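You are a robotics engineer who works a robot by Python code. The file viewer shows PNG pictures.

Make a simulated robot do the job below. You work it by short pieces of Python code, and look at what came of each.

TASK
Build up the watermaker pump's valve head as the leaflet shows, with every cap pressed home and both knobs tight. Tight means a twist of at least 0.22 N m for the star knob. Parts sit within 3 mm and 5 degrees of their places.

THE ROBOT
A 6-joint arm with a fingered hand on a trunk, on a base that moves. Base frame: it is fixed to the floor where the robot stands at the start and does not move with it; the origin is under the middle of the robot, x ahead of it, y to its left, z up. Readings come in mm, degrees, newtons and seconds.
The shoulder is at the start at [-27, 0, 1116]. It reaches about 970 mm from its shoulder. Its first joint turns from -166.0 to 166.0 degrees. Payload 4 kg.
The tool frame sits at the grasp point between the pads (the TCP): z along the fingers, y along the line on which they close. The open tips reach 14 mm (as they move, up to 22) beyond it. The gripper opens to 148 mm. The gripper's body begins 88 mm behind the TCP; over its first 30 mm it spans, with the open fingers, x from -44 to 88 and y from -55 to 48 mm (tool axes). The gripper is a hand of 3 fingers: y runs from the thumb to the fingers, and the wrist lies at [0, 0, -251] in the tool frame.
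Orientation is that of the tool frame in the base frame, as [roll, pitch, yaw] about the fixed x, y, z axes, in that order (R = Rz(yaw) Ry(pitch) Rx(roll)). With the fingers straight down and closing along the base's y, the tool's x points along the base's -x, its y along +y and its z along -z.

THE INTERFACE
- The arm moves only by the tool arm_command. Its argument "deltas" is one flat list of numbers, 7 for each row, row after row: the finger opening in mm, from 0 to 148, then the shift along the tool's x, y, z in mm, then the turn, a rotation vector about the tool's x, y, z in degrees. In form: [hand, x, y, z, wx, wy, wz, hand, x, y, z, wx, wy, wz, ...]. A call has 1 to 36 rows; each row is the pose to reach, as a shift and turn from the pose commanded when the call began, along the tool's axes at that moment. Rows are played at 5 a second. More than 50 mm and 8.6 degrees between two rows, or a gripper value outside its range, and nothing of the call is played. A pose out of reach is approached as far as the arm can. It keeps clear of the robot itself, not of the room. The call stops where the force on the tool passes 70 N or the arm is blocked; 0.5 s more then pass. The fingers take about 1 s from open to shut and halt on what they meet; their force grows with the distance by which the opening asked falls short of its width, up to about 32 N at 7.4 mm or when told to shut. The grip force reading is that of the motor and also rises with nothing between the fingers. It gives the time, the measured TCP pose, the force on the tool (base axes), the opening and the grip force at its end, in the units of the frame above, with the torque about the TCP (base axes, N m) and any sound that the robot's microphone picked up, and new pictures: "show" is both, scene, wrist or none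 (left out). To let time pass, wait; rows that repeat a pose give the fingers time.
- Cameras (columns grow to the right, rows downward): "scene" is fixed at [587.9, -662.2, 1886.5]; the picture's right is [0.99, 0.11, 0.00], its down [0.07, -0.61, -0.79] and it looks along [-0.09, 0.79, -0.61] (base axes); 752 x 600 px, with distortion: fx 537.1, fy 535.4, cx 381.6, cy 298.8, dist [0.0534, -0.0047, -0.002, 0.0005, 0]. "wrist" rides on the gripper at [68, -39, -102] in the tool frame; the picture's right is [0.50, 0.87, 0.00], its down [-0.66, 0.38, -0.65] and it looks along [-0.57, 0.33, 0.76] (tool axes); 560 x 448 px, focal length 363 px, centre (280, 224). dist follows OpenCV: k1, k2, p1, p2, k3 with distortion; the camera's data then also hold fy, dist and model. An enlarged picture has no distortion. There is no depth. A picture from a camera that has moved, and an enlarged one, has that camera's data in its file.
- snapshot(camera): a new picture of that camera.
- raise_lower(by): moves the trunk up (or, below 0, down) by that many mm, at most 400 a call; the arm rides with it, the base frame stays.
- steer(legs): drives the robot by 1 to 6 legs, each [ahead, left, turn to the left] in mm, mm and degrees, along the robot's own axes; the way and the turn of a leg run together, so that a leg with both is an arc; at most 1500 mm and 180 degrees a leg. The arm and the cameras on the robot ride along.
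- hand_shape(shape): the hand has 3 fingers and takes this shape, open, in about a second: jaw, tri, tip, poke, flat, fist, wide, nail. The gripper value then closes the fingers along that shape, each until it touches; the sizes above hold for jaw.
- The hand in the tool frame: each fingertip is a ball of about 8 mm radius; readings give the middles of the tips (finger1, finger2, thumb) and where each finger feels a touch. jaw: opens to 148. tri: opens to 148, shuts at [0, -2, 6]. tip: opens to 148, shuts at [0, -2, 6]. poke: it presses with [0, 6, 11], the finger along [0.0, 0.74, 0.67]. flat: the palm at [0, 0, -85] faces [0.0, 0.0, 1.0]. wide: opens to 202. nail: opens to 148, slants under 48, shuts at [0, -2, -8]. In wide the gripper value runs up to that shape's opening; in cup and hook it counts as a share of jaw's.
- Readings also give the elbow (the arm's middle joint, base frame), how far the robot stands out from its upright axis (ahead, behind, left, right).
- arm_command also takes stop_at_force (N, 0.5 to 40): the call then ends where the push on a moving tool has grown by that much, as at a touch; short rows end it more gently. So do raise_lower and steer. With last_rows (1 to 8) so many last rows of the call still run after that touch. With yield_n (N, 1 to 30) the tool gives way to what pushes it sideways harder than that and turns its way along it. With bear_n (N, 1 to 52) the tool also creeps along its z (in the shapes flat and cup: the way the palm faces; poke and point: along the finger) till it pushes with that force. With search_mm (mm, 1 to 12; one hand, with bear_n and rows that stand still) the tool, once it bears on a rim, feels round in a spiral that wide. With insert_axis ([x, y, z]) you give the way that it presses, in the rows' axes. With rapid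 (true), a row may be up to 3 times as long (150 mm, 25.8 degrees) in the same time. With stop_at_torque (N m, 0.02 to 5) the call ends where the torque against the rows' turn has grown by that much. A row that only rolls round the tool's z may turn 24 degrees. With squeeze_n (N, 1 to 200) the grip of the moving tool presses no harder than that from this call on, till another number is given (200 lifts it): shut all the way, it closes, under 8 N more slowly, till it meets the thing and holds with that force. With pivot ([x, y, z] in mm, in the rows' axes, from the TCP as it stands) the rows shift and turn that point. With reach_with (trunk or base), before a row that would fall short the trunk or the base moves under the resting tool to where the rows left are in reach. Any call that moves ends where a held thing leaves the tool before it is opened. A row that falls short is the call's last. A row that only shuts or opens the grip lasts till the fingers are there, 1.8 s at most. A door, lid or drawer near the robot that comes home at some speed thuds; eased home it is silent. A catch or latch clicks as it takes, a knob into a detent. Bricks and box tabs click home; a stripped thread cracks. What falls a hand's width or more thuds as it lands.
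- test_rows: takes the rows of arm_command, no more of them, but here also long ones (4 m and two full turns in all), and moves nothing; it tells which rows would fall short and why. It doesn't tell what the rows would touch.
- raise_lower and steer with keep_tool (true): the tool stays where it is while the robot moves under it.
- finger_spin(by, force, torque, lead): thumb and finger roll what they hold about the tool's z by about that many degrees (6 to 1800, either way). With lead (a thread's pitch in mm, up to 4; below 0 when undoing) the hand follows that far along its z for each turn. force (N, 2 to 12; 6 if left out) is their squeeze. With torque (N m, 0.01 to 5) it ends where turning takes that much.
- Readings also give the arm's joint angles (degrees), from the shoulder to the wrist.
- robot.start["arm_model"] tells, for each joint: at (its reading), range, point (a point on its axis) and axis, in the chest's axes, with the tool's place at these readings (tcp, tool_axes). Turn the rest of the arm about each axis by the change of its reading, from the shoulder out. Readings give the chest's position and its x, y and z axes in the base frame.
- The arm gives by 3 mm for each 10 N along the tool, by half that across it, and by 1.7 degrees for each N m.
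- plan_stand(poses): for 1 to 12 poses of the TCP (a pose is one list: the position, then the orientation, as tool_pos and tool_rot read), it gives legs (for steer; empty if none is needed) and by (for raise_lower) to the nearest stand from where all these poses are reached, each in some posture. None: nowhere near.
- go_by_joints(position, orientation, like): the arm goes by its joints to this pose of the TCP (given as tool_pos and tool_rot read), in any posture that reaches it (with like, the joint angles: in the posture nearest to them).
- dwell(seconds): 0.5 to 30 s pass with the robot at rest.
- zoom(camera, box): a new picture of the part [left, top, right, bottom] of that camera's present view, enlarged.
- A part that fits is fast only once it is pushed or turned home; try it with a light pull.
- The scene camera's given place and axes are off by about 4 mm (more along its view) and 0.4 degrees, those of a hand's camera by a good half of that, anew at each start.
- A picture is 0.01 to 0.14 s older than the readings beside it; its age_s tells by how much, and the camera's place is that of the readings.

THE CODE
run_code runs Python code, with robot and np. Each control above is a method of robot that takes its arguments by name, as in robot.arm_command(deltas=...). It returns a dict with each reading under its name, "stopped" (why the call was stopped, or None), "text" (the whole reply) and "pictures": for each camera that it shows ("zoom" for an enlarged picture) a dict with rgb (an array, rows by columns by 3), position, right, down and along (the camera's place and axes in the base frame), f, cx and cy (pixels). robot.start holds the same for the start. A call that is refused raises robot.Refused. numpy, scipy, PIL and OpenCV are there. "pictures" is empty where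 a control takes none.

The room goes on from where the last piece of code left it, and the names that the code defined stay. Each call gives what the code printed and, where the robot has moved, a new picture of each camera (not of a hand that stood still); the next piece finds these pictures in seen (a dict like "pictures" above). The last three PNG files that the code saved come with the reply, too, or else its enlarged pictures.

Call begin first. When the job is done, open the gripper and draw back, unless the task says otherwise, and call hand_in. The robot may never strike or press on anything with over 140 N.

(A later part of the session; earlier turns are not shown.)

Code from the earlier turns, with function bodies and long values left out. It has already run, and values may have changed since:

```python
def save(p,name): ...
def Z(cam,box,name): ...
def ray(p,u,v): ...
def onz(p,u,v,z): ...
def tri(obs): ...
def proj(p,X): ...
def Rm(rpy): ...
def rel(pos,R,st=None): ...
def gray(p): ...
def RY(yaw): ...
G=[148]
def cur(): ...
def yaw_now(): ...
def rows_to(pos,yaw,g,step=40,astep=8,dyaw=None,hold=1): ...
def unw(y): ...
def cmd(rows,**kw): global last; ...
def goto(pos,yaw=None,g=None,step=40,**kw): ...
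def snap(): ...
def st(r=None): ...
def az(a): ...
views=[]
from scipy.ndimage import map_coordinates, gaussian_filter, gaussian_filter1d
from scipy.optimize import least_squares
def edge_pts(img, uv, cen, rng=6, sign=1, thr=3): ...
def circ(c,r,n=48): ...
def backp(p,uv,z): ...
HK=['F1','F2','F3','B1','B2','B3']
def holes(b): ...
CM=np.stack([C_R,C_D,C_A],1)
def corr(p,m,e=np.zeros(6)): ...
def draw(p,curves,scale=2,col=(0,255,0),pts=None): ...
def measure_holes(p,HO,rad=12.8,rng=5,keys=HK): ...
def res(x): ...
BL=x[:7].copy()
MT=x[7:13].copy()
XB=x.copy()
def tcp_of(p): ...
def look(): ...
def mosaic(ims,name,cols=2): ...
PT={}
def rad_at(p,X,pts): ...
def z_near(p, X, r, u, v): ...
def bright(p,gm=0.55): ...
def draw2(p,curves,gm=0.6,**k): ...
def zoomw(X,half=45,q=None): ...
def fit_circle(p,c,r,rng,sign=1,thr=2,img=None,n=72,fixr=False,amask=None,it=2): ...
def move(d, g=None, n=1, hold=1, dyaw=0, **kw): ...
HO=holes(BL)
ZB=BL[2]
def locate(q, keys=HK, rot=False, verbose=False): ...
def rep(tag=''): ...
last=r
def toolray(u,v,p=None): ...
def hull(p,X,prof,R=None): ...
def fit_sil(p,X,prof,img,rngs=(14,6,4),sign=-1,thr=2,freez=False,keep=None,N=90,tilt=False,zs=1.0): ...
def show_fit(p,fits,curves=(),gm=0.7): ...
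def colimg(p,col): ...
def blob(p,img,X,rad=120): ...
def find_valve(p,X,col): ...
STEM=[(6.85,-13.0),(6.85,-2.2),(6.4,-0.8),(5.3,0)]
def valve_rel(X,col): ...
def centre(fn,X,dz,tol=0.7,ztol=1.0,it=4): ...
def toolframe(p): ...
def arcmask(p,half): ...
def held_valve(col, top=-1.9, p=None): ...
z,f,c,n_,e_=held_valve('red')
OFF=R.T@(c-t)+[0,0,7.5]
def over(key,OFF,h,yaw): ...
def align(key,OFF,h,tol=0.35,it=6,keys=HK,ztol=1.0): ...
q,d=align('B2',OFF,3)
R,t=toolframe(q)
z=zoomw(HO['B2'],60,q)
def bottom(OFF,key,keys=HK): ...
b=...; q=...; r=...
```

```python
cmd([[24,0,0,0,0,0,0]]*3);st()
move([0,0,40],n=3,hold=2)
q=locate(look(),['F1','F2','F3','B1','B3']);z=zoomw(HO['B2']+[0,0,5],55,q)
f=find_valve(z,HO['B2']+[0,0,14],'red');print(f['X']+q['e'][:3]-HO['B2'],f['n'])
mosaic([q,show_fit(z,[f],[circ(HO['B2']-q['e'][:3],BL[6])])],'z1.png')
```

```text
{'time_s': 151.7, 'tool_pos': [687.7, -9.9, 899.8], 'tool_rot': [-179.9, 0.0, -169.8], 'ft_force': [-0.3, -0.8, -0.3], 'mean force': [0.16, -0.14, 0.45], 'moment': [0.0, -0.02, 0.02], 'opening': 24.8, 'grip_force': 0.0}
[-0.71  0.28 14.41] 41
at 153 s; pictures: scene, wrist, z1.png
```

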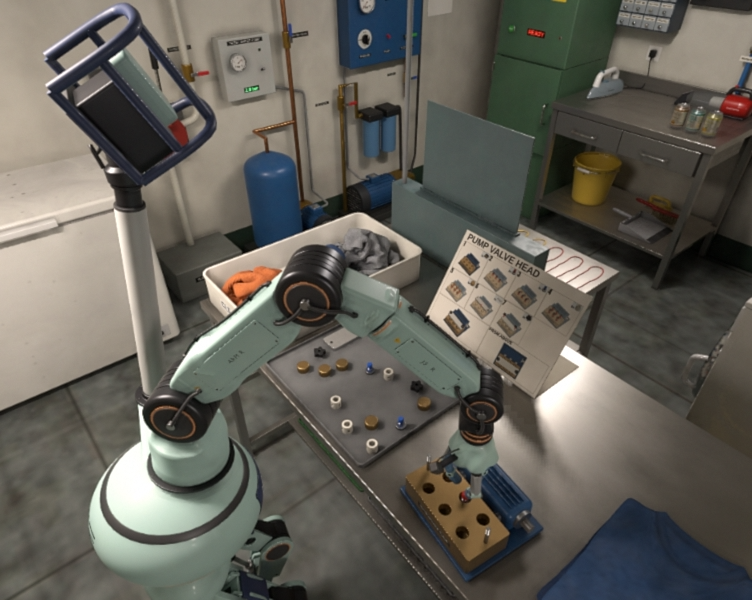

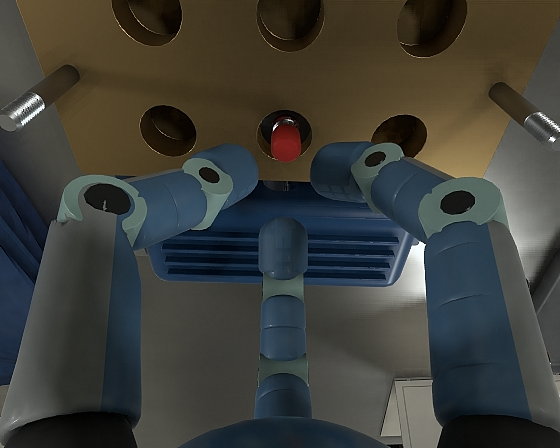

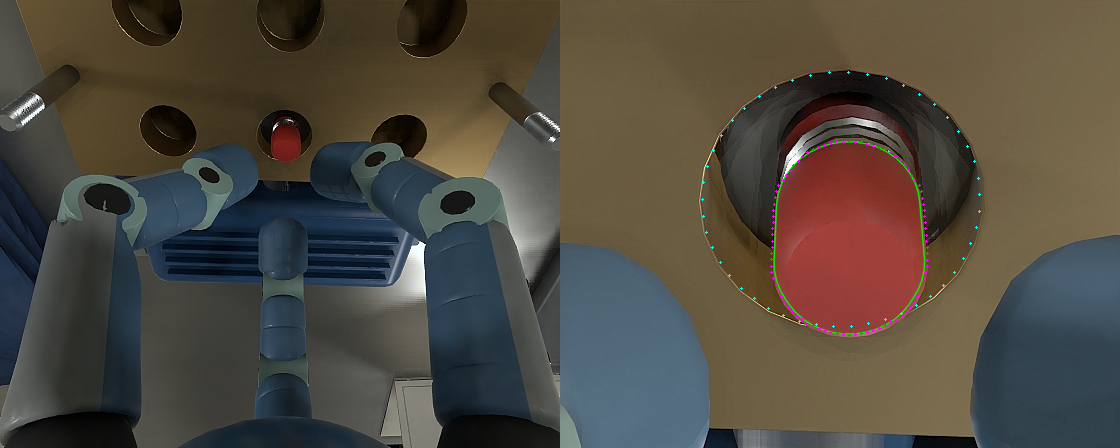

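```python
ZT=1000
def transit(xy,yaw,g=None,z=None):
    p,_=cur()
    if p[2]<ZT-10: goto([p[0],p[1],ZT],None,g=None)
    goto([xy[0],xy[1],ZT if z is None else z],yaw,g=g)
GC=np.array([0.3,1.5,0])
def centre(fn,X,dz,tol=0.7,ztol=1.0,it=5,gc=GC):
    for i in range(it):
        z,f=fn(X);X=f['X'];R,t=toolframe(z);d=X+[0,0,dz]-(t+R@gc);print('  centre',X,f['n'],d)
        if np.linalg.norm(d[:2])<tol and abs(d[2])<ztol: break
        if i<it-1: move(d*[0.85,0.85,1],hold=2)
    return X,z,f
def pick_valve(name,yaw):
    col=name[:-1];X=np.array([PT[name][0],PT[name][1],858.4])
    transit(X,yaw,g=28);goto(X+[0,0,35],yaw)
    z,f=valve_rel(X,col);X=f['X'];print('found',X,f['n'],f['med']);assert f['n']>35
    R,t=toolframe(z);d=X+[0,0,1.5]-(t+R@GC)
    move([d[0],d[1],-10],hold=0);r=move([0,0,d[2]+10],n=3,hold=2,stop_at_force=5);assert not r['stopped']
    X,z,f=centre(lambda X:valve_rel(X,col),X,1.5)
    top=X[2]-z['tcp'][2];im0=show_fit(z,[f])
    r=cmd([[0,0,0,0,0,0,0]]*3,squeeze_n=7);print(r['opening'],r['grip_force'],r['fingertips'],r.get('touch'))
    move([0,0,24],n=3,hold=0);move([0,0,30],n=2,hold=2)
    z,f,c,n_,e_=held_valve(col,top);R,t=toolframe(z)
    print('held: stem',R.T@(f['X']-t),f['n'],'disc',R.T@(c-t),n_)
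    f['e']=np.vstack([f['e'],e_]);mosaic([im0,show_fit(z,[f],[circ(c,12.75)])],'z1.png')
    return R.T@(c-t)+[0,0,7.5]
OFF=pick_valve('red2',248);st()
```

```text
found [617.06 465.49 858.4 ] 68 0.6321491018756831
  centre [616.59 465.68 858.4 ] 68 [0.86 0.07 2.07]
  centre [616.24 465.72 858.4 ] 72 [ 0.89 -0.01  0.16]
  centre [616.06 464.59 858.4 ] 75 [ 0.12 -1.31  0.43]
  centre [616.19 465.8  858.4 ] 76 [ 0.01 -0.19  1.26]
  centre [615.99 465.31 858.4 ] 70 [-0.13  0.63 -1.51]
11.7 4.7 [[12.3, 7.5, 6.6], [-9.5, 5.4, 5.0], [0.0, -12.9, 5.2]] [[7.6, 2.5, 5.9], [-4.6, 2.9, 6.9], [0.3, -7.2, 6.1]]
held: stem [0.89 0.66 3.  ] 24 disc [ 1.29  0.26 27.3 ] 58
{'time_s': 166.7, 'tool_pos': [618.1, 464.5, 916.0], 'tool_rot': [179.8, -0.1, -112.0], 'ft_force': [0.3, 0.5, 0.9], 'mean force': [0.2, -0.06, 0.19], 'moment': [-0.01, -0.02, -0.01], 'opening': 11.6, 'grip_force': 4.9}
at 167 s; pictures: scene, wrist, z1.png
```

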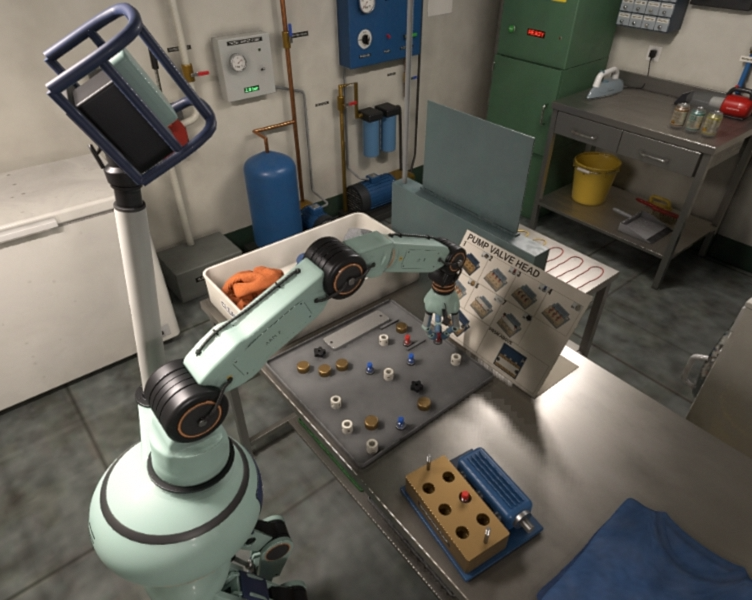

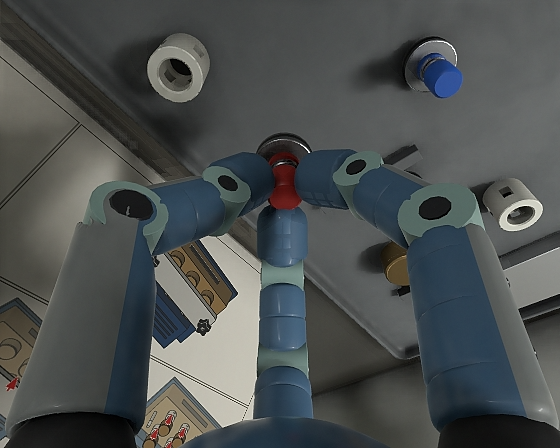

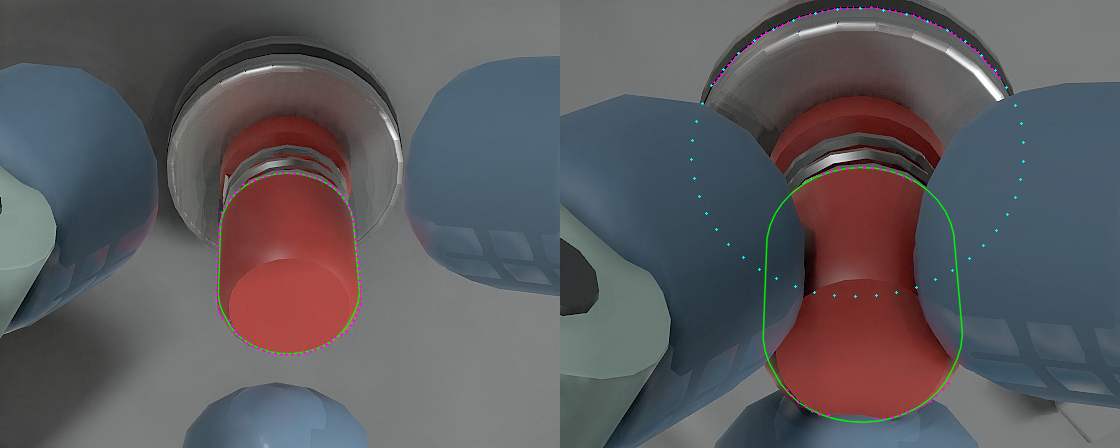

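```python
def insert(key,OFF,yaw,depth,keys=None,F=3):
    keys=keys or HK
    P=over(key,OFF,0,yaw)
    transit(P,yaw);goto(over(key,OFF,55,yaw),yaw,hold=None) if False else goto(over(key,OFF,52,yaw),yaw)
    q,d=align(key,OFF,52,tol=2,ztol=3,it=2,keys=keys)
    r=move([0,0,-42],n=4,hold=1,stop_at_force=5);assert not r['stopped']
    q,d=align(key,OFF,3,tol=0.45,it=5,keys=keys)
    r=move([d[0]*0.5,d[1]*0.5,d[2]-8],n=8,hold=0,stop_at_force=F);b,q=bottom(OFF,key,keys);print('b',b,last['ft_force'])
    if not r['stopped']:
        r=move([-b[0]*0.5,-b[1]*0.5,-depth-1.5-b[2]],n=10,hold=0,stop_at_force=F);b,q=bottom(OFF,key,keys);print('b',b,last['ft_force'])
    return b,q
OFF=np.array([0.7,0.7,34.8])
b,q=insert('B1',OFF,248,18);print(last.get('touch'))
mosaic([draw2(q,[circ(HO[k],BL[6]) for k in HK]),zoomw(HO['B1'],60,q)],'z1.png')
```

```text
align [-2.46 -1.42 -2.15] 116 [-0.33 -0.31 -0.9 ]
  align [-0.79 -0.1  -0.  ] 116 [-0.36  1.16 -0.44]
  align [-1.81  0.17 -5.38] 102 [-0.11  0.64 -1.14]
  align [-0.22 -0.54  0.13] 99 [ 0.08  0.64 -0.77]
  align [-0.15  0.6   0.09] 94 [ 0.63  0.8  -1.21]
  align [0.67 0.57 0.31] 98 [ 0.64 -0.43  0.4 ]
  align [ 0.74 -0.41 -0.66] 103 [-0.43  1.86 -1.03]
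STOPPED: stopped in row 8: the force on the tool changed by as much as was asked; the commanded pose now lies on the row's line, as far along as the tool got
b [-0.51  0.95 -2.87] [-0.6, -0.1, -0.3]
[[7.1, 4.2, 6.6], [-5.2, 2.7, 5.7], [-0.1, -6.7, 6.6]]
at 179 s; pictures: scene, wrist, z1.png
```

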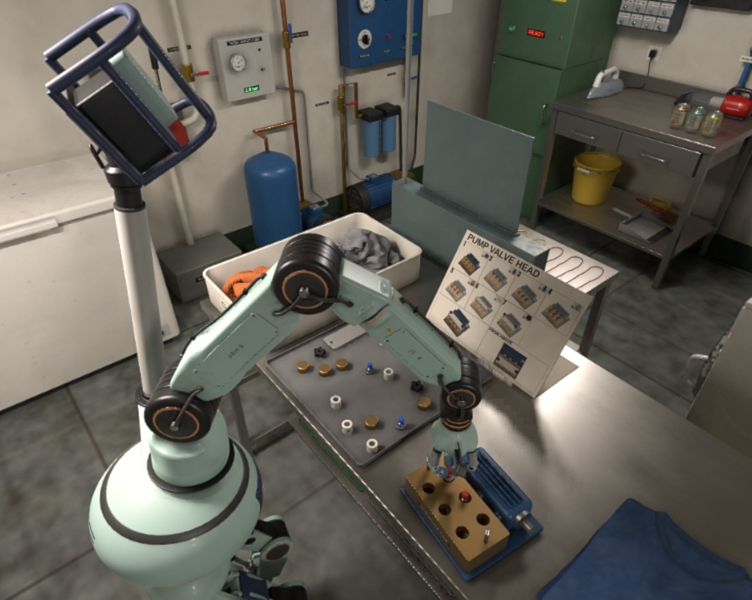

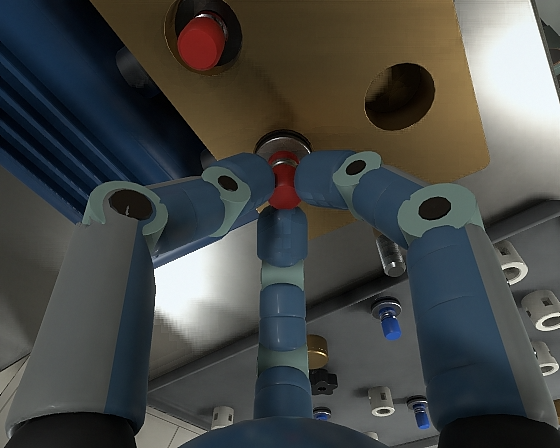

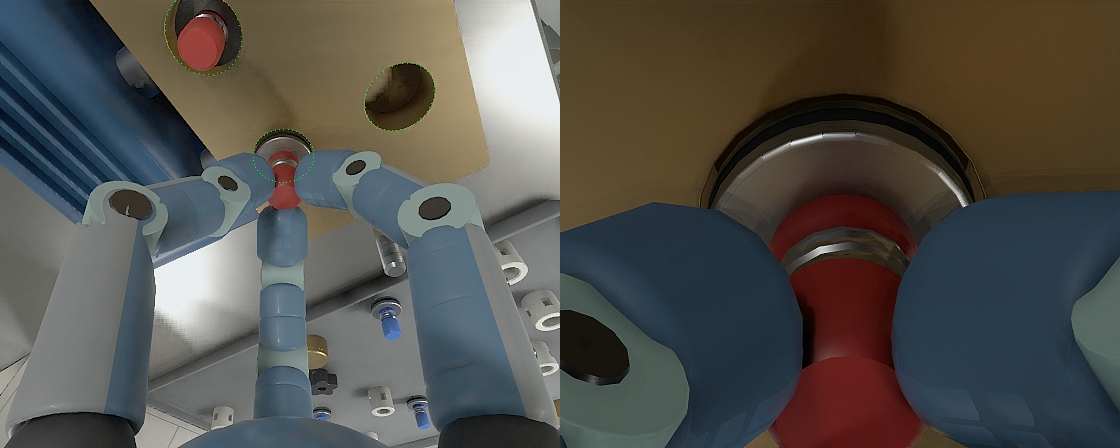

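```python
move([0,0,6],hold=2)
def ring_fit(z,c,r=12.9,half=55,rng=16):
    # centre line of the dark O-ring
    img=gaussian_filter(np.log(gray(z)+4),1.5);c=np.array(c,float)
    for k in range(2):
        a=np.linspace(0,360,180,endpoint=False);P=circ(c,r,180)[arcmask(z,half)(a)];uv=proj(z,P);c0=proj(z,c)
        t=np.arange(-rng,rng+.1,0.5);E_=[]
        for q_ in uv:
            n=(q_-c0)/np.linalg.norm(q_-c0);Q=q_+t[:,None]*n
            if Q.min()<0: continue
            v=map_coordinates(img,[Q[:,1],Q[:,0]],order=1);i=np.argmin(gaussian_filter1d(v,4))
            th=v[i]+0.35*(min(v[:i+1].max(),v[i:].max())-v[i]);j=i;l=i
            while j>0 and v[j]<th:j-=1
            while l<len(v)-1 and v[l]<th:l+=1
            E_.append((Q[j]+Q[l])/2)
        E_=np.array(E_);B=backp(z,E_,c[2])
        s=least_squares(lambda x:np.linalg.norm(B[:,:2]-x,axis=1)-r,c[:2],loss='cauchy',f_scale=0.15);c[:2]=s.x
    return c,int((np.abs(s.fun)<0.3).sum()),E_
def held_valve2(col,top):
    q=look();R,t=toolframe(q)
    z=zoomw(t+[0,0,top-19],60,q);t=z['tcp']
    X=t+R@np.array([0.5,1.0,0])+[0,0,top]
    f=fit_sil(z,X,STEM,colimg(z,col),rngs=(26,8,4),thr=8,keep=lambda Q,n:(n[:,1]>0.55)|(n[:,1]<-0.88))
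    c,n_,e_=ring_fit(z,f['X']-[0,0,28])
    print('held: stem',R.T@(f['X']-t),f['n'],'ring',R.T@(c-t),n_)
    f['e']=np.vstack([f['e'],e_])
    return z,R.T@(f['X']-t),R.T@(c-t),show_fit(z,[f],[circ(c,12.9)])
ims=[]
for top in (-3,-0.5):
    z,a,c,im=held_valve2('red',top);ims.append(im)
mosaic(ims,'z1.png');print(last['fingertips'],last.get('touch'))
```

```text
held: stem [0.8  0.22 3.  ] 25 ring [ 0.24  0.57 31.  ] 53
held: stem [ 2.18 -0.53  0.5 ] 17 ring [ 1.33 -0.06 28.5 ] 52
[[11.8, 6.9, 5.6], [-9.8, 6.0, 6.2], [0.0, -12.9, 5.2]] [[6.9, 3.5, 6.7], [-5.3, 3.4, 5.7], [-0.3, -6.9, 6.5]]
at 180 s; pictures: scene, wrist, z1.png
```

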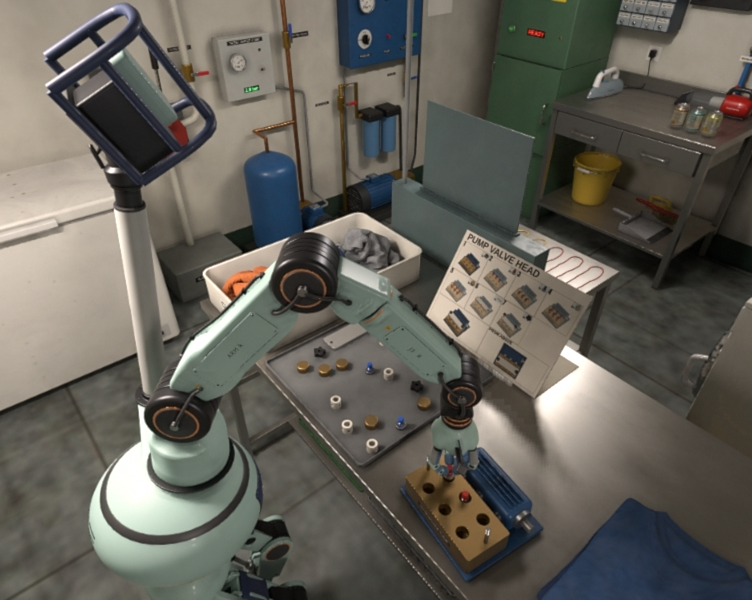

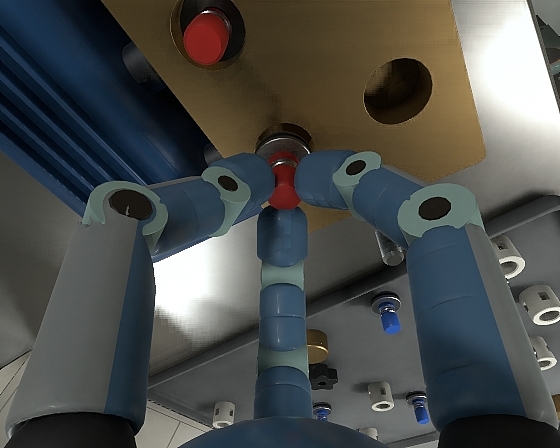

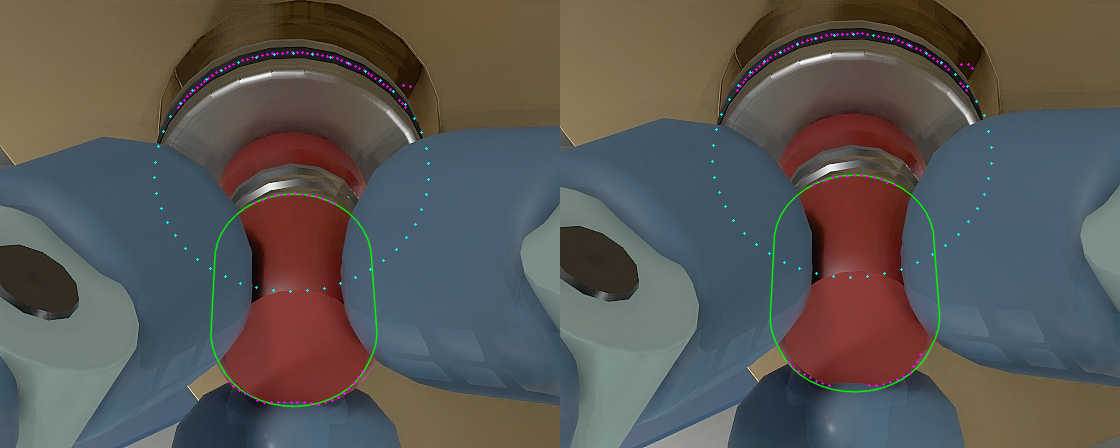

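```python
def lower_in(key,OFF,depth,keys=HK,F=3,tries=5):
    b,q=bottom(OFF,key,keys)
    for i in range(tries):
        goal=-5 if b[2]>-2 else -depth-1.5
        dz=goal-b[2];n=max(3,int(abs(dz)/1.2))
        dl=RY(yaw_now()).T@np.array([-b[0]*0.8,-b[1]*0.8,0])
        rows=[[G[0],dl[0],dl[1],0,0,0,0]]+[[G[0],dl[0],dl[1],-dz*(j+1)/n,0,0,0] for j in range(n)]
        r=cmd(rows,stop_at_force=F);b,q=bottom(OFF,key,keys);print('  b',b,last['ft_force'])
        if b[2]<-depth+1.3: break
        if r['stopped'] and b[2]>-1.5: move([0,0,2.5]);b,q=bottom(OFF,key,keys)
    return b,q
OFF=np.array([0.5,0.45,34.8])
q,d=align('B1',OFF,2,tol=0.45,it=4)
b,q=lower_in('B1',OFF,18);print(last.get('touch'))
mosaic([draw2(q,[circ(HO[k],BL[6]) for k in HK]),zoomw(HO['B1'],60,q)],'z1.png')
```

```text
align [-0.48 -1.18 -0.76] 97 [-0.37  0.83 -0.92]
  align [-0.68  0.33 -0.4 ] 96 [-0.42  0.32 -0.97]
  align [-0.67  0.27 -0.38] 92 [-0.44  0.4  -0.99]
  align [ 0.41 -0.64 -0.3 ] 101 [ 0.15  1.05 -1.16]
  b [-1.2   0.34 -4.56] [0.7, 0.3, -0.5]
STOPPED: stopped in row 13: the force on the tool changed by as much as was asked; the commanded pose now lies on the row's line, as far along as the tool got
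  b [ -0.47   0.15 -18.33] [0.4, 0.7, 1.6]
[[6.0, 4.3, 5.0], [-5.2, 3.3, 5.9], [0.0, -7.5, 5.9]]
at 187 s; pictures: scene, wrist, z1.png
```

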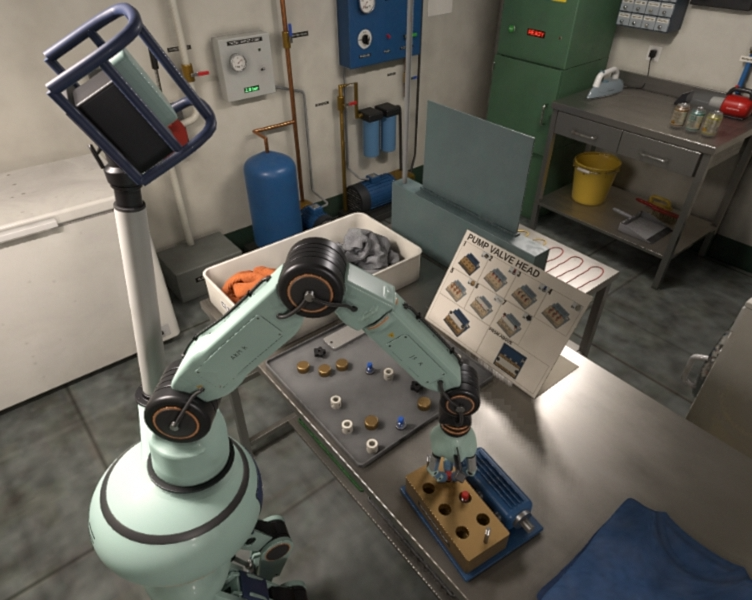

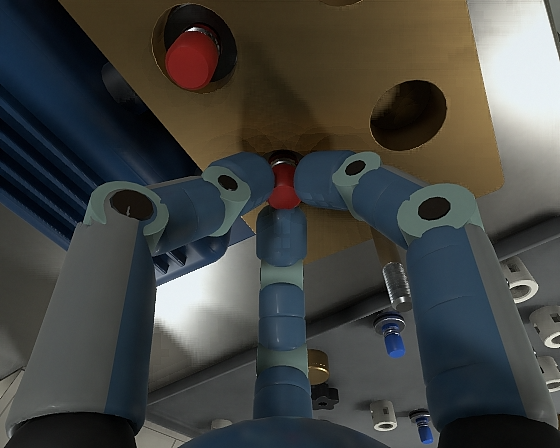

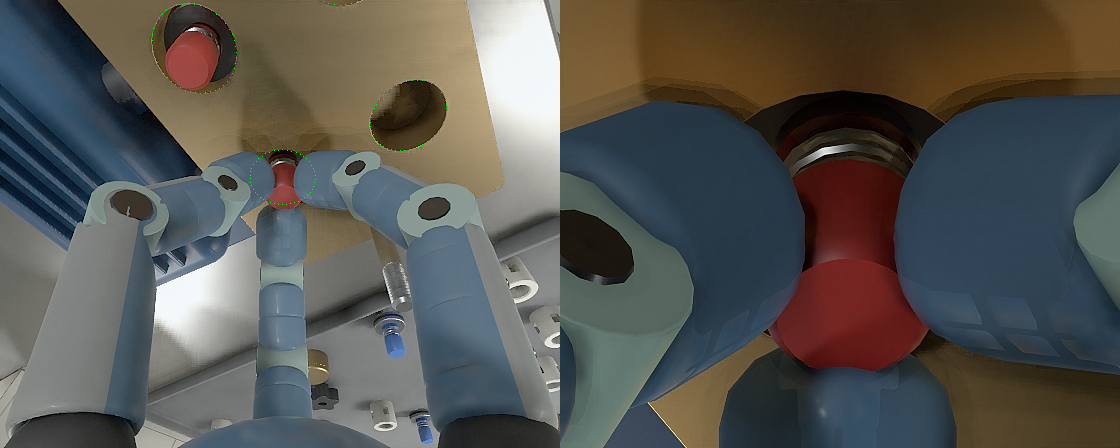

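```python
def release(g,up=40):
    cmd([[g,0,0,0,0,0,0]]*3);r=move([0,0,up],n=4,hold=1)
def check_valve(key,col):
    q=locate(look());z=zoomw(HO[key]+[0,0,5],55,q)
    f=find_valve(z,HO[key]+[0,0,14],col);print('placed',key,f['X']+q['e'][:3]-HO[key],f['n'])
    return show_fit(z,[f],[circ(HO[key]-q['e'][:3],BL[6])])
def pick_valve(name,yaw):
    col=name[:-1];X=np.array([PT[name][0],PT[name][1],858.4])
    transit(X,yaw,g=28);goto(X+[0,0,35],yaw)
    z,f=valve_rel(X,col);X=f['X'];print('found',X,f['n'],f['med']);assert f['n']>35
    R,t=toolframe(z);d=X+[0,0,2]-(t+R@GC)
    move([d[0],d[1],-10],hold=0);r=move([0,0,d[2]+10],n=3,hold=2,stop_at_force=5);assert not r['stopped']
    X,z,f=centre(lambda X:valve_rel(X,col),X,2,tol=0.9,ztol=1.2)
    c,n_,e_=ring_fit(z,f['X']-[0,0,28]);print('free ring-stem',toolframe(z)[0].T@(c-f['X']),n_)
    top=X[2]-z['tcp'][2];im0=show_fit(z,[f])
    r=cmd([[0,0,0,0,0,0,0]]*3,squeeze_n=7);print(r['opening'],r['grip_force'],r['fingertips'],r.get('touch'))
    move([0,0,24],n=3,hold=0);move([0,0,30],n=2,hold=2)
    z,a,c,im=held_valve2(col,top)
    IM.extend([im0,im])
    return a,c
GC=np.array([0.4,1.0,0])
release(22);IM=[check_valve('B1','red')]
a,c=pick_valve('red1',128);mosaic(IM,'z1.png')
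```

```text
placed B1 [-0.08 -0.55 13.55] 44
found [529.95 507.3  858.4 ] 66 0.12396298538837414
  centre [529.44 506.   858.4 ] 70 [-0.25  0.35  0.46]
free ring-stem [-0.26  0.19 28.  ] 54
9.8 6.8 [[10.6, 5.9, 5.6], [-12.4, 6.5, 4.9], [-0.1, -10.3, 5.7]] [[5.9, 2.4, 5.8], [-6.7, 4.3, 5.8], [0.3, -5.7, 6.0]]
held: stem [0.49 0.55 1.54] 21 ring [ 0.12  1.15 29.54] 55
at 201 s; pictures: scene, wrist, z1.png
```

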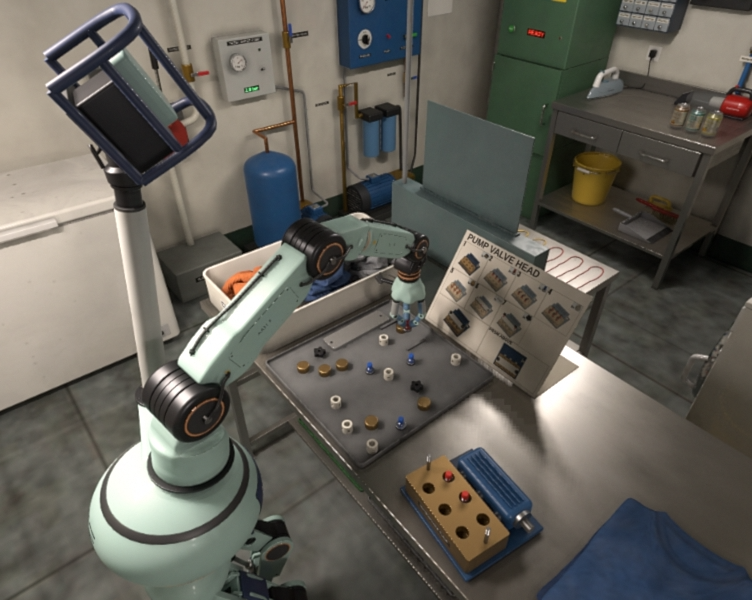

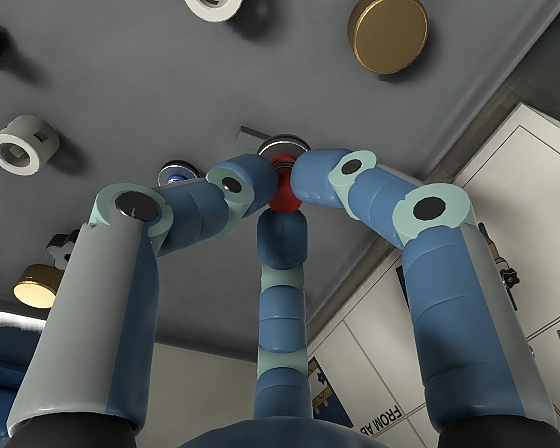

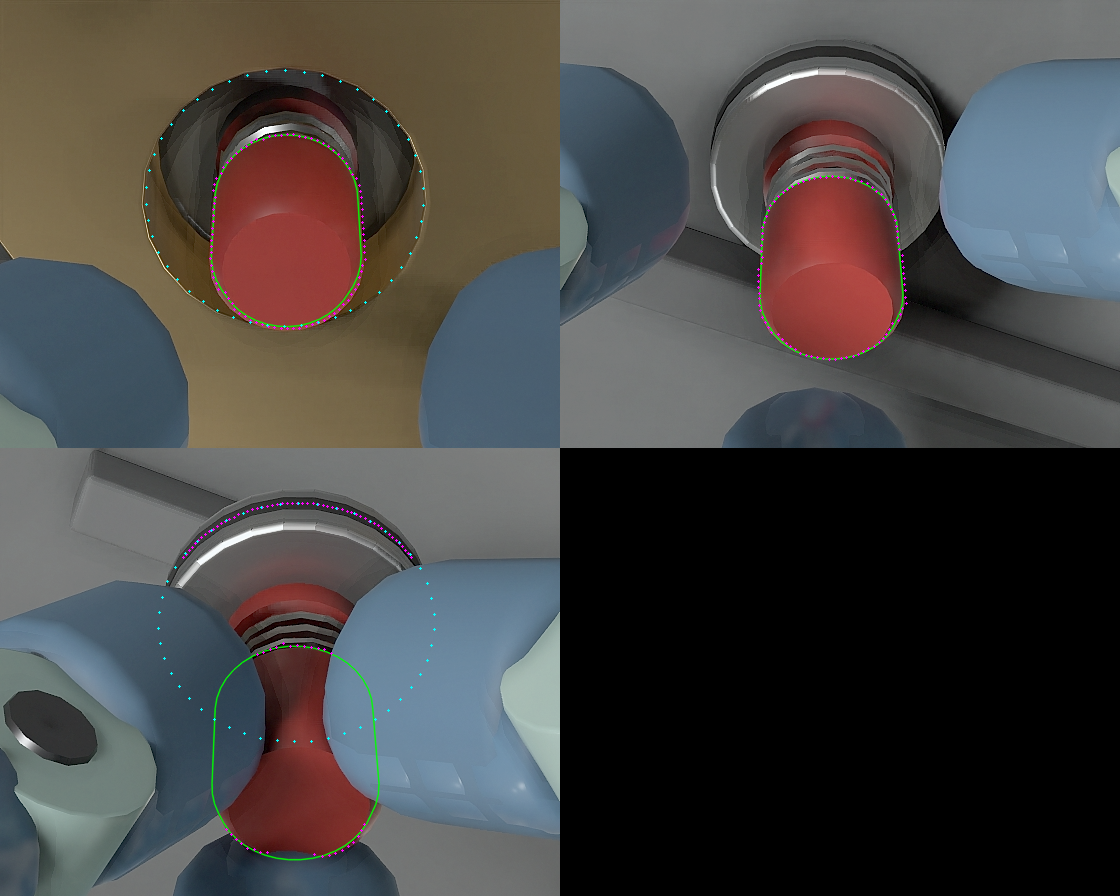

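```python
def insert(key,OFF,yaw,depth,keys=None,F=3):
    keys=keys or HK
    P=over(key,OFF,0,yaw)
    transit(P,yaw);goto(over(key,OFF,54,yaw),yaw)
    q,d=align(key,OFF,54,tol=2,ztol=3,it=2,keys=keys)
    r=move([d[0],d[1],d[2]-46],n=4,hold=1,stop_at_force=5);assert not r['stopped']
    q,d=align(key,OFF,2.5,tol=0.5,it=4,keys=keys)
    return lower_in(key,OFF,depth,keys,F)
OFF=c+[0.26,-0.19,3.8]
b,q=insert('B3',OFF,128,18)
if b[2]<-16.5:
    release(22);mosaic([check_valve('B3','red')],'z1.png',1)
```

```text
align [-2.14 -0.26  0.47] 124 [ 0.63 -0.21 -0.44]
  align [-2.6  -0.43  0.31] 122 [ 0.62 -0.16 -0.3 ]
  align [-0.08  1.05 -6.02] 107 [ 1.02  0.5  -0.6 ]
  align [-1.14 -0.16 -0.75] 105 [ 0.22  0.94 -0.07]
  align [-0.13  0.11  0.29] 102 [ 0.27 -0.97 -1.04]
  b [ 0.46  0.55 -5.03] [-0.8, 0.1, -0.6]
STOPPED: stopped in row 13: the force on the tool changed by as much as was asked; the commanded pose now lies on the row's line, as far along as the tool got
  b [ -0.24   0.06 -16.57] [0.0, 0.1, 0.8]
STOPPED: stopped in row 4: the force on the tool changed by as much as was asked; the commanded pose now lies on the row's line, as far along as the tool got
  b [ -0.32   0.09 -16.68] [0.6, -0.1, 0.5]
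STOPPED: stopped in row 4: the force on the tool changed by as much as was asked; the commanded pose now lies on the row's line, as far along as the tool got
  b [ -0.33  -0.74 -16.81] [-0.4, 0.5, 0.4]
placed B3 [ 0.85 -0.75 12.89] 44
at 221 s; pictures: scene, wrist, z1.png
```

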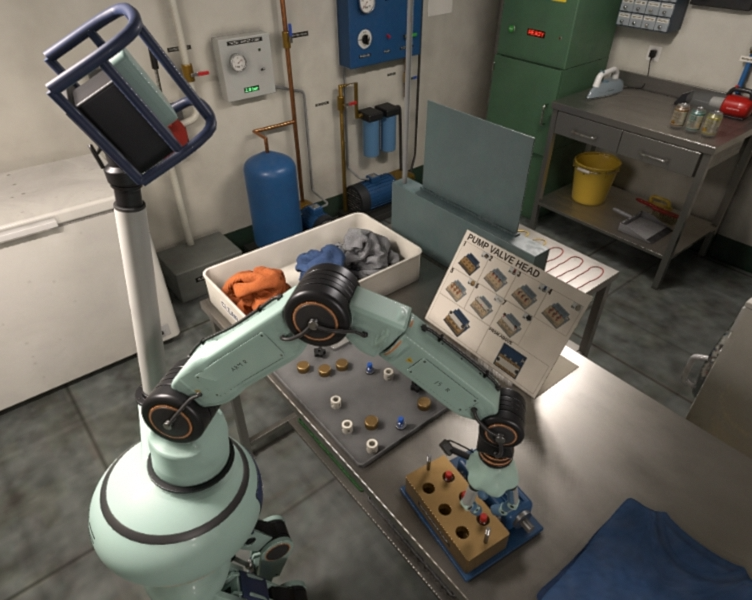

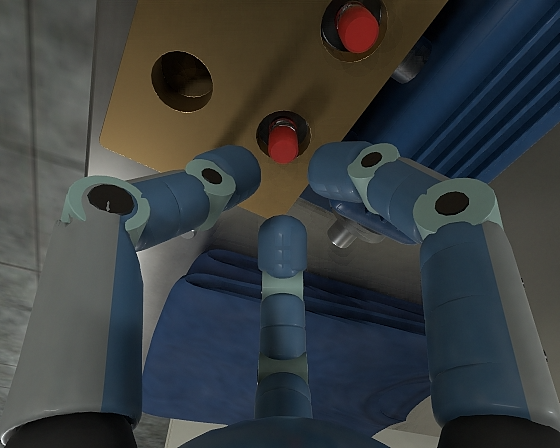

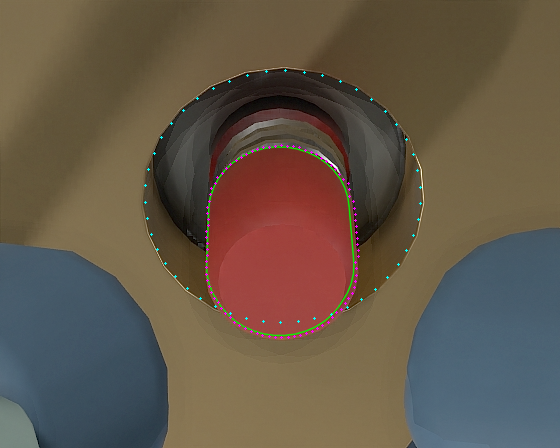

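```python
U=az(BL[3]);V=az(BL[3]+90);BC=np.array(BL[:3])
def uvz(X): 
    d=np.asarray(X)-BC;return np.stack([d@U,d@V,d[...,2]],-1)
SV=[corr(p,MT,XB[13+6*i:19+6*i]) for i,(r,p) in enumerate(views)]
print(uvz(onz(SV[0],92,64,ZB)),uvz(onz(SV[0],474,79,ZB)),uvz(onz(SV[0],134,214,ZB)),uvz(onz(SV[0],424,221,ZB)))
EDG={'f':52.5,'b':52.5,'l':105.5,'r':105.5}
def edge_line(k,n=40):
    s=np.linspace(-1,1,n)[:,None]
    if k=='f': return BC-V*EDG[k]+U*s*98,-V
    if k=='b': return BC+V*EDG[k]+U*s*98,V
    if k=='l': return BC-U*EDG[k]+V*s*46,-U
    if k=='r': return BC+U*EDG[k]+V*s*46,U
def edge_meas(p,img,k,rng,thr=2):
    P,n=edge_line(k,40 if k in 'fb' else 20);uv=proj(p,P);t=proj(p,P+np.cross([0,0,1],n))-uv;t/=np.linalg.norm(t,axis=1)[:,None]
    nn=np.stack([-t[:,1],t[:,0]],1);sg=np.sign(((proj(p,P+n)-uv)*nn).sum(1));nn*=sg[:,None]
    e,ok=edge_pts(img,uv,uv-nn,rng=rng,sign=0,thr=thr);return e[ok],n
def goldimg(p):
    a=np.asarray(p['rgb']).astype(float)+8
    return np.log(gray(p)+8)*40+np.log(a[...,0]/a[...,2])*40
for k in 'fblr':
    out=[]
    for p in SV:
        e,n=edge_meas(p,goldimg(p),k,5)
        if len(e)>8: d=(backp(p,e,ZB)-BC)@n;out.append((round(float(np.median(d)),2),round(float(np.median(np.abs(d-np.median(d)))),2)))
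    print(k,out)
X1,e1=tri([(SV[0],450,204),(SV[1],415,36),(SV[3],101,186),(SV[10],343,309)]);print(uvz(X1),e1)
X2,e2=tri([(SV[0],107,193),(SV[1],217,290),(SV[3],449,200),(SV[10],181,70)]);print(uvz(X2),e2)
```

```text
[105.05 -51.28   0.  ] [-104.69  -51.94    0.  ] [105.28  53.22   0.  ] [-107.91   51.4     0.  ]
f [(52.43, 0.2), (52.21, 0.04), (52.15, 0.12), (51.79, 0.47), (52.31, 0.19), (52.31, 0.04), (52.5, 0.22), (52.29, 0.1), (52.37, 0.13), (54.0, 0.12)]
b [(52.5, 0.24), (52.42, 0.1), (52.36, 0.02), (52.37, 0.13), (52.5, 0.16), (52.5, 0.0), (52.5, 0.33), (52.5, 0.21), (52.5, 0.24), (52.5, 0.0), (52.5, 0.17)]
l [(106.32, 0.19), (105.67, 0.17), (106.86, 0.06), (106.2, 0.44), (105.86, 1.78), (106.2, 0.15), (106.49, 0.13), (106.71, 0.07)]
r [(106.7, 0.1), (106.65, 0.08), (106.37, 0.86), (106.83, 0.19), (106.87, 0.3), (106.85, 0.31), (106.9, 0.26), (106.76, 0.11), (106.55, 0.48), (106.7, 0.15), (106.7, 0.09)]
[-93.95  -0.03  47.23] [1.52, 0.87, 0.44, 1.42]
[94.16  0.04 47.28] [0.28, 0.57, 0.67, 0.23]
at 221 s; pictures: none, as the robot has not moved
```

```python
EDG={'f':52.3,'b':52.4,'l':106.5,'r':106.75}
ST={'S1':BC-U*94,'S2':BC+U*94}
OPEN=list(HK)
def locate(q,keys=None):
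    keys=[k for k in (keys or HK) if k in OPEN]
    g=np.log(gray(q)+8)*50;gg=goldimg(q);e=np.zeros(6);p0=q['raw']
    for rng in (6,2.5):
        qq=corr(p0,MT,e);D={};Ls=[]
        for k in keys:
            uv=proj(qq,circ(HO[k],BL[6]));ee,ok=edge_pts(g,uv,proj(qq,HO[k]),rng=rng,thr=3)
            if ok.sum()>15: D[k]=ee[ok]
        for k in 'fblr':
            ee,n=edge_meas(qq,gg,k,rng)
            if len(ee)>4: Ls.append((ee,n,EDG[k]))
        def f(e):
            qq=corr(p0,MT,e)
            return np.concatenate([(np.linalg.norm(backp(qq,D[k],ZB)-HO[k],axis=1)-BL[6])/0.15 for k in D]+[((backp(qq,ee,ZB)-BC)@n-o)/0.2 for ee,n,o in Ls]+[e[:3]/0.7,e[3:]/0.04])
        s=least_squares(f,e,loss='cauchy',f_scale=3 if rng>3 else 1);e=s.x
    out=corr(p0,MT,e);out['tcp']=tcp_of(p0)+e[:3];out['raw']=p0;out['e']=e;out['nin']=int((np.abs(s.fun)<2).sum())
    return out
def model_curves(): return [circ(HO[k],BL[6]) for k in OPEN]+[edge_line(k)[0] for k in 'fblr']
def lower_in(key,OFF,depth,keys=HK,F=3,tries=5):
    b,q=bottom(OFF,key,keys)
    for i in range(tries):
        goal=-5 if b[2]>-2 else -depth-1.5
        dz=goal-b[2];n=max(3,int(abs(dz)/1.2))
        dl=RY(yaw_now()).T@np.array([-b[0]*0.8,-b[1]*0.8,0])
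        rows=[[G[0],dl[0],dl[1],0,0,0,0]]+[[G[0],dl[0],dl[1],-dz*(j+1)/n,0,0,0] for j in range(n)]
        r=cmd(rows,stop_at_force=F);b,q=bottom(OFF,key,keys);print('  b',b,last['ft_force'])
        if b[2]<-depth+2: break
        if r['stopped'] and b[2]>-1.5: move([0,0,2.5]);b,q=bottom(OFF,key,keys)
    return b,q
IM=[];a,c=pick_valve('blue1',188);mosaic(IM,'z1.png')
```

```text
found [538.08 201.94 858.4 ] 65 -0.9922559506318578
  centre [533.03 201.34 858.4 ] 15 [-6.92 -3.1  -0.29]
  centre [535.49 200.04 858.4 ] 23 [ 1.3   0.29 -1.02]
  centre [535.27 200.46 858.4 ] 18 [ 1.62  0.54 -0.68]
  centre [536.97 202.89 858.4 ] 52 [1.74 0.48 1.39]
  centre [535.23 200.56 858.4 ] 12 [-3.34 -1.22  0.43]
free ring-stem [-3.46  1.57 27.99] 52
8.9 7.4 [[11.1, 6.6, 5.6], [-11.7, 6.3, 5.1], [0.6, -10.3, 5.0]] [[6.4, 5.6, 6.7], [-7.0, 5.4, 5.9], [-0.9, -4.4, 5.7]]
held: stem [0.23 2.04 1.57] 16 ring [-0.26  2.09 29.57] 55
at 233 s; pictures: scene, wrist, z1.png
```

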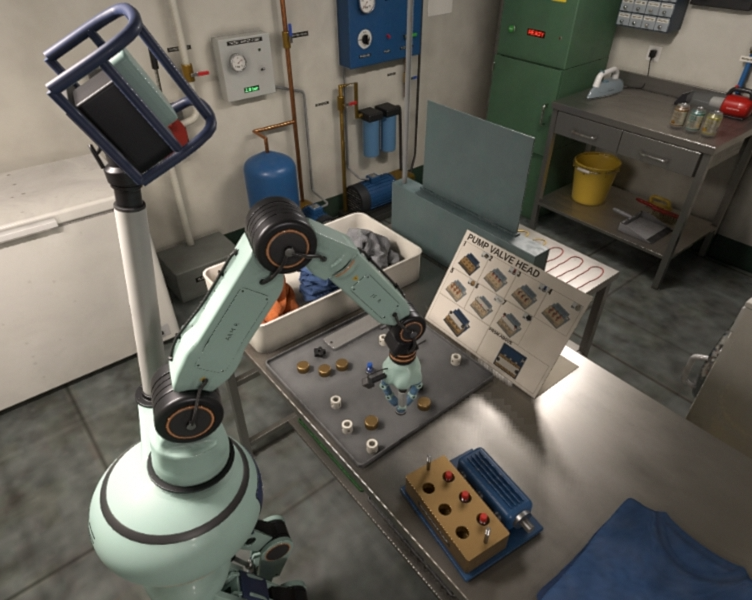

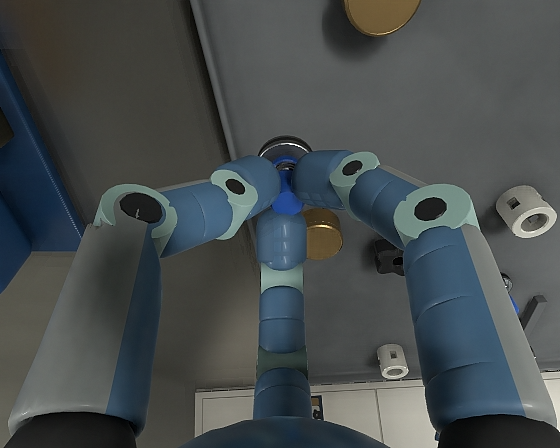

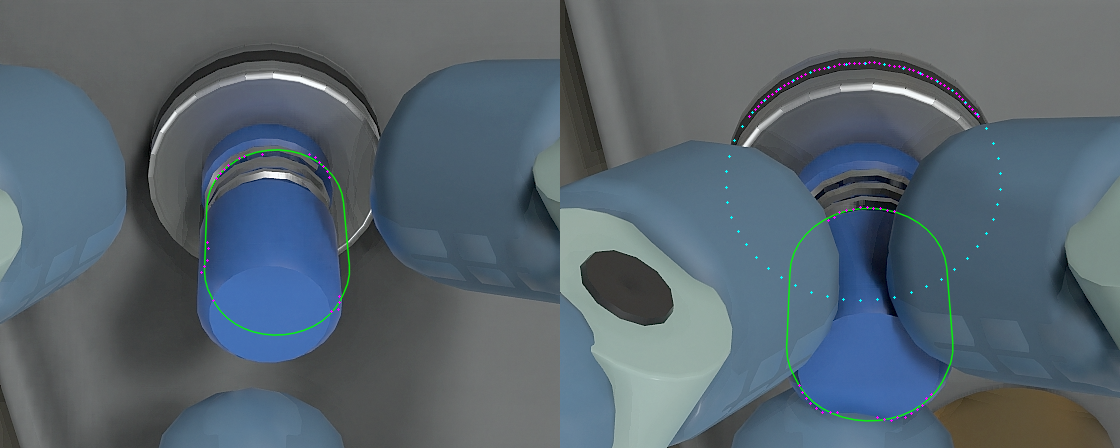

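```python
def colimg(p,col):
    a=np.asarray(p['rgb']).astype(float)+6;s=a.sum(2)
    if col=='red': return 255*np.clip((a[...,0]/s-0.36)/0.25,0,1)
    if col=='blue': return 255*np.clip(((a[...,2]-a[...,1])/s-0.11)/0.10,0,1)
def find_valve(p,X,col):
    img=colimg(p,col);c=blob(p,img,X-[0,0,7]);Xb=onz(p,*c,X[2]-7)+[0,0,7]
    aw=(X-p['position'])*[1,1,0];aw/=np.linalg.norm(aw)
    fs=[]
    for X0 in (X,Xb,Xb+aw*2.5):
        try: fs.append(fit_sil(p,X0,STEM,img,thr=8))
        except Exception as ex: pass
    def sc(f):
        uv,h=f['outline'];r=np.max(f['e']@h.equations[:,:2].T+h.equations[:,2],axis=1);return (np.abs(r)<3).sum()
    f=max(fs,key=sc);f['n']=int(sc(f));return f
def centre(fn,X,dz,tol=0.7,ztol=1.0,it=5,gc=None,nmin=45):
    gc=GC if gc is None else gc
    for i in range(it):
        z,f=fn(X);X=f['X'];R,t=toolframe(z);d=X+[0,0,dz]-(t+R@gc);print('  centre',X,f['n'],d)
        if f['n']<nmin or np.linalg.norm(d)>8:
            mosaic([show_fit(z,[f])],'bad.png',1);raise RuntimeError('poor fit')
        if np.linalg.norm(d[:2])<tol and abs(d[2])<ztol: break
        if i<it-1: move(d*[0.85,0.85,1],hold=2)
    return X,z,f
OFF=c+[0.26,-0.19,3.8]
b,q=insert('F2',OFF,188,18);IM=[draw2(q,model_curves())]
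if b[2]<-16:
    release(22);IM.append(check_valve('F2','blue'))
mosaic(IM,'z1.png')
```

```text
align [-2.67  0.16  1.42] 238 [1.2  0.44 1.25]
  align [-0.03 -1.21 -0.24] 236 [0.47 0.16 0.59]
  align [ 2.26 -1.71 -6.34] 208 [ 0.11 -0.59 -0.27]
  align [-0.42 -0.58 -0.89] 208 [-0.01 -0.02  0.27]
  align [0.31 0.34 0.12] 199 [ 0.54  0.52 -0.93]
  b [ 0.34 -0.64 -5.49] [0.3, 0.4, -0.4]
STOPPED: stopped in row 11: the force on the tool changed by as much as was asked; the commanded pose now lies on the row's line, as far along as the tool got
  b [  0.35   0.01 -16.2 ] [-1.4, -1.0, 0.9]
placed F2 [ 1.53  0.77 13.5 ] 68
at 249 s; pictures: scene, wrist, z1.png
```

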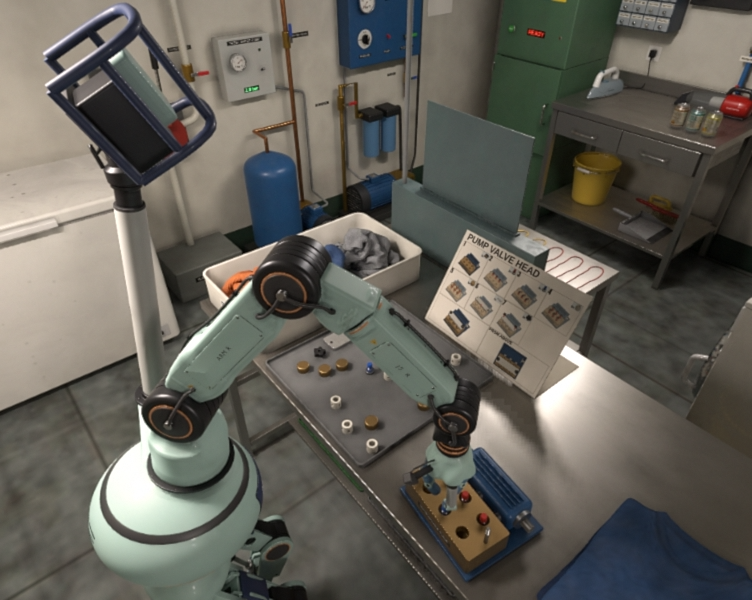

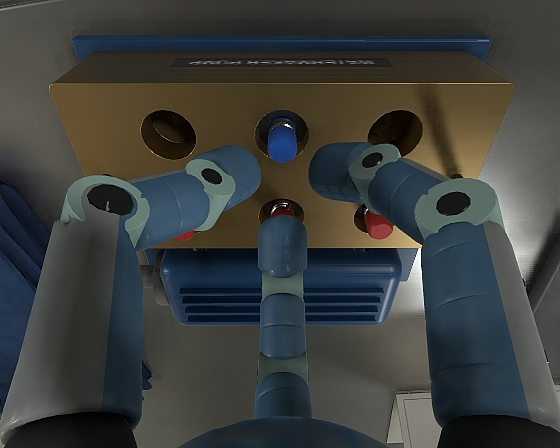

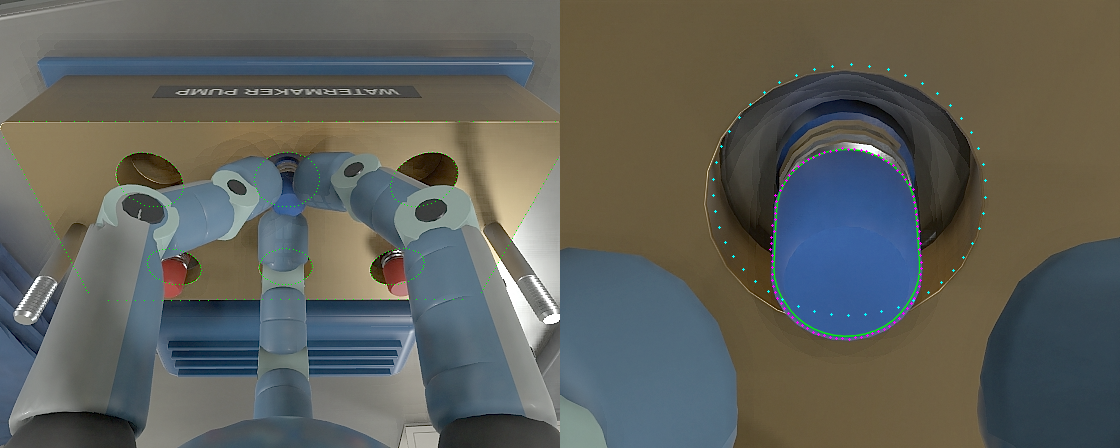

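```python
def release(g,up=40):
    cmd([[g,0,0,0,0,0,0]]*3);r=move([0,0,up],n=4,hold=3)
IM=[]
a,c=pick_valve('blue2',188);assert np.linalg.norm((a-c)[:2])<1.6
OFF=c+[0.26,-0.19,3.8]
b,q=insert('F1',OFF,188,18);assert b[2]<-16
release(22);IM.append(check_valve('F1','blue'))
mosaic(IM,'z1.png')
```

```text
found [437.68 380.65 858.4 ] 90 0.25297863152877653
  centre [437.53 381.42 858.4 ] 86 [-0.27 -0.97 -0.77]
  centre [437.69 381.26 858.4 ] 89 [-0.22  0.22 -0.12]
free ring-stem [-0.29 -0.   28.  ] 55
8.8 6.6 [[11.3, 6.5, 5.9], [-10.5, 6.4, 6.1], [-0.3, -12.4, 5.8]] [[5.6, 2.7, 5.5], [-6.3, 3.0, 5.8], [-0.6, -6.7, 6.0]]
held: stem [0.36 0.41 2.12] 17 ring [ 0.1   0.11 30.11] 55
  align [0.25 0.79 0.26] 245 [-0.55  0.73 -0.24]
  align [ 1.4  -0.12 -5.12] 199 [-0.33  1.28 -0.62]
  align [-0.16 -0.19 -0.55] 177 [ 0.17  1.82 -0.33]
  b [-0.36 -0.58 -4.51] [-0.4, 0.2, 0.0]
STOPPED: stopped in row 13: the force on the tool changed by as much as was asked; the commanded pose now lies on the row's line, as far along as the tool got
  b [ -0.53  -0.72 -17.35] [0.8, -0.6, 1.9]
placed F1 [ 0.18 -0.03 13.98] 79
at 275 s; pictures: scene, wrist, z1.png
```

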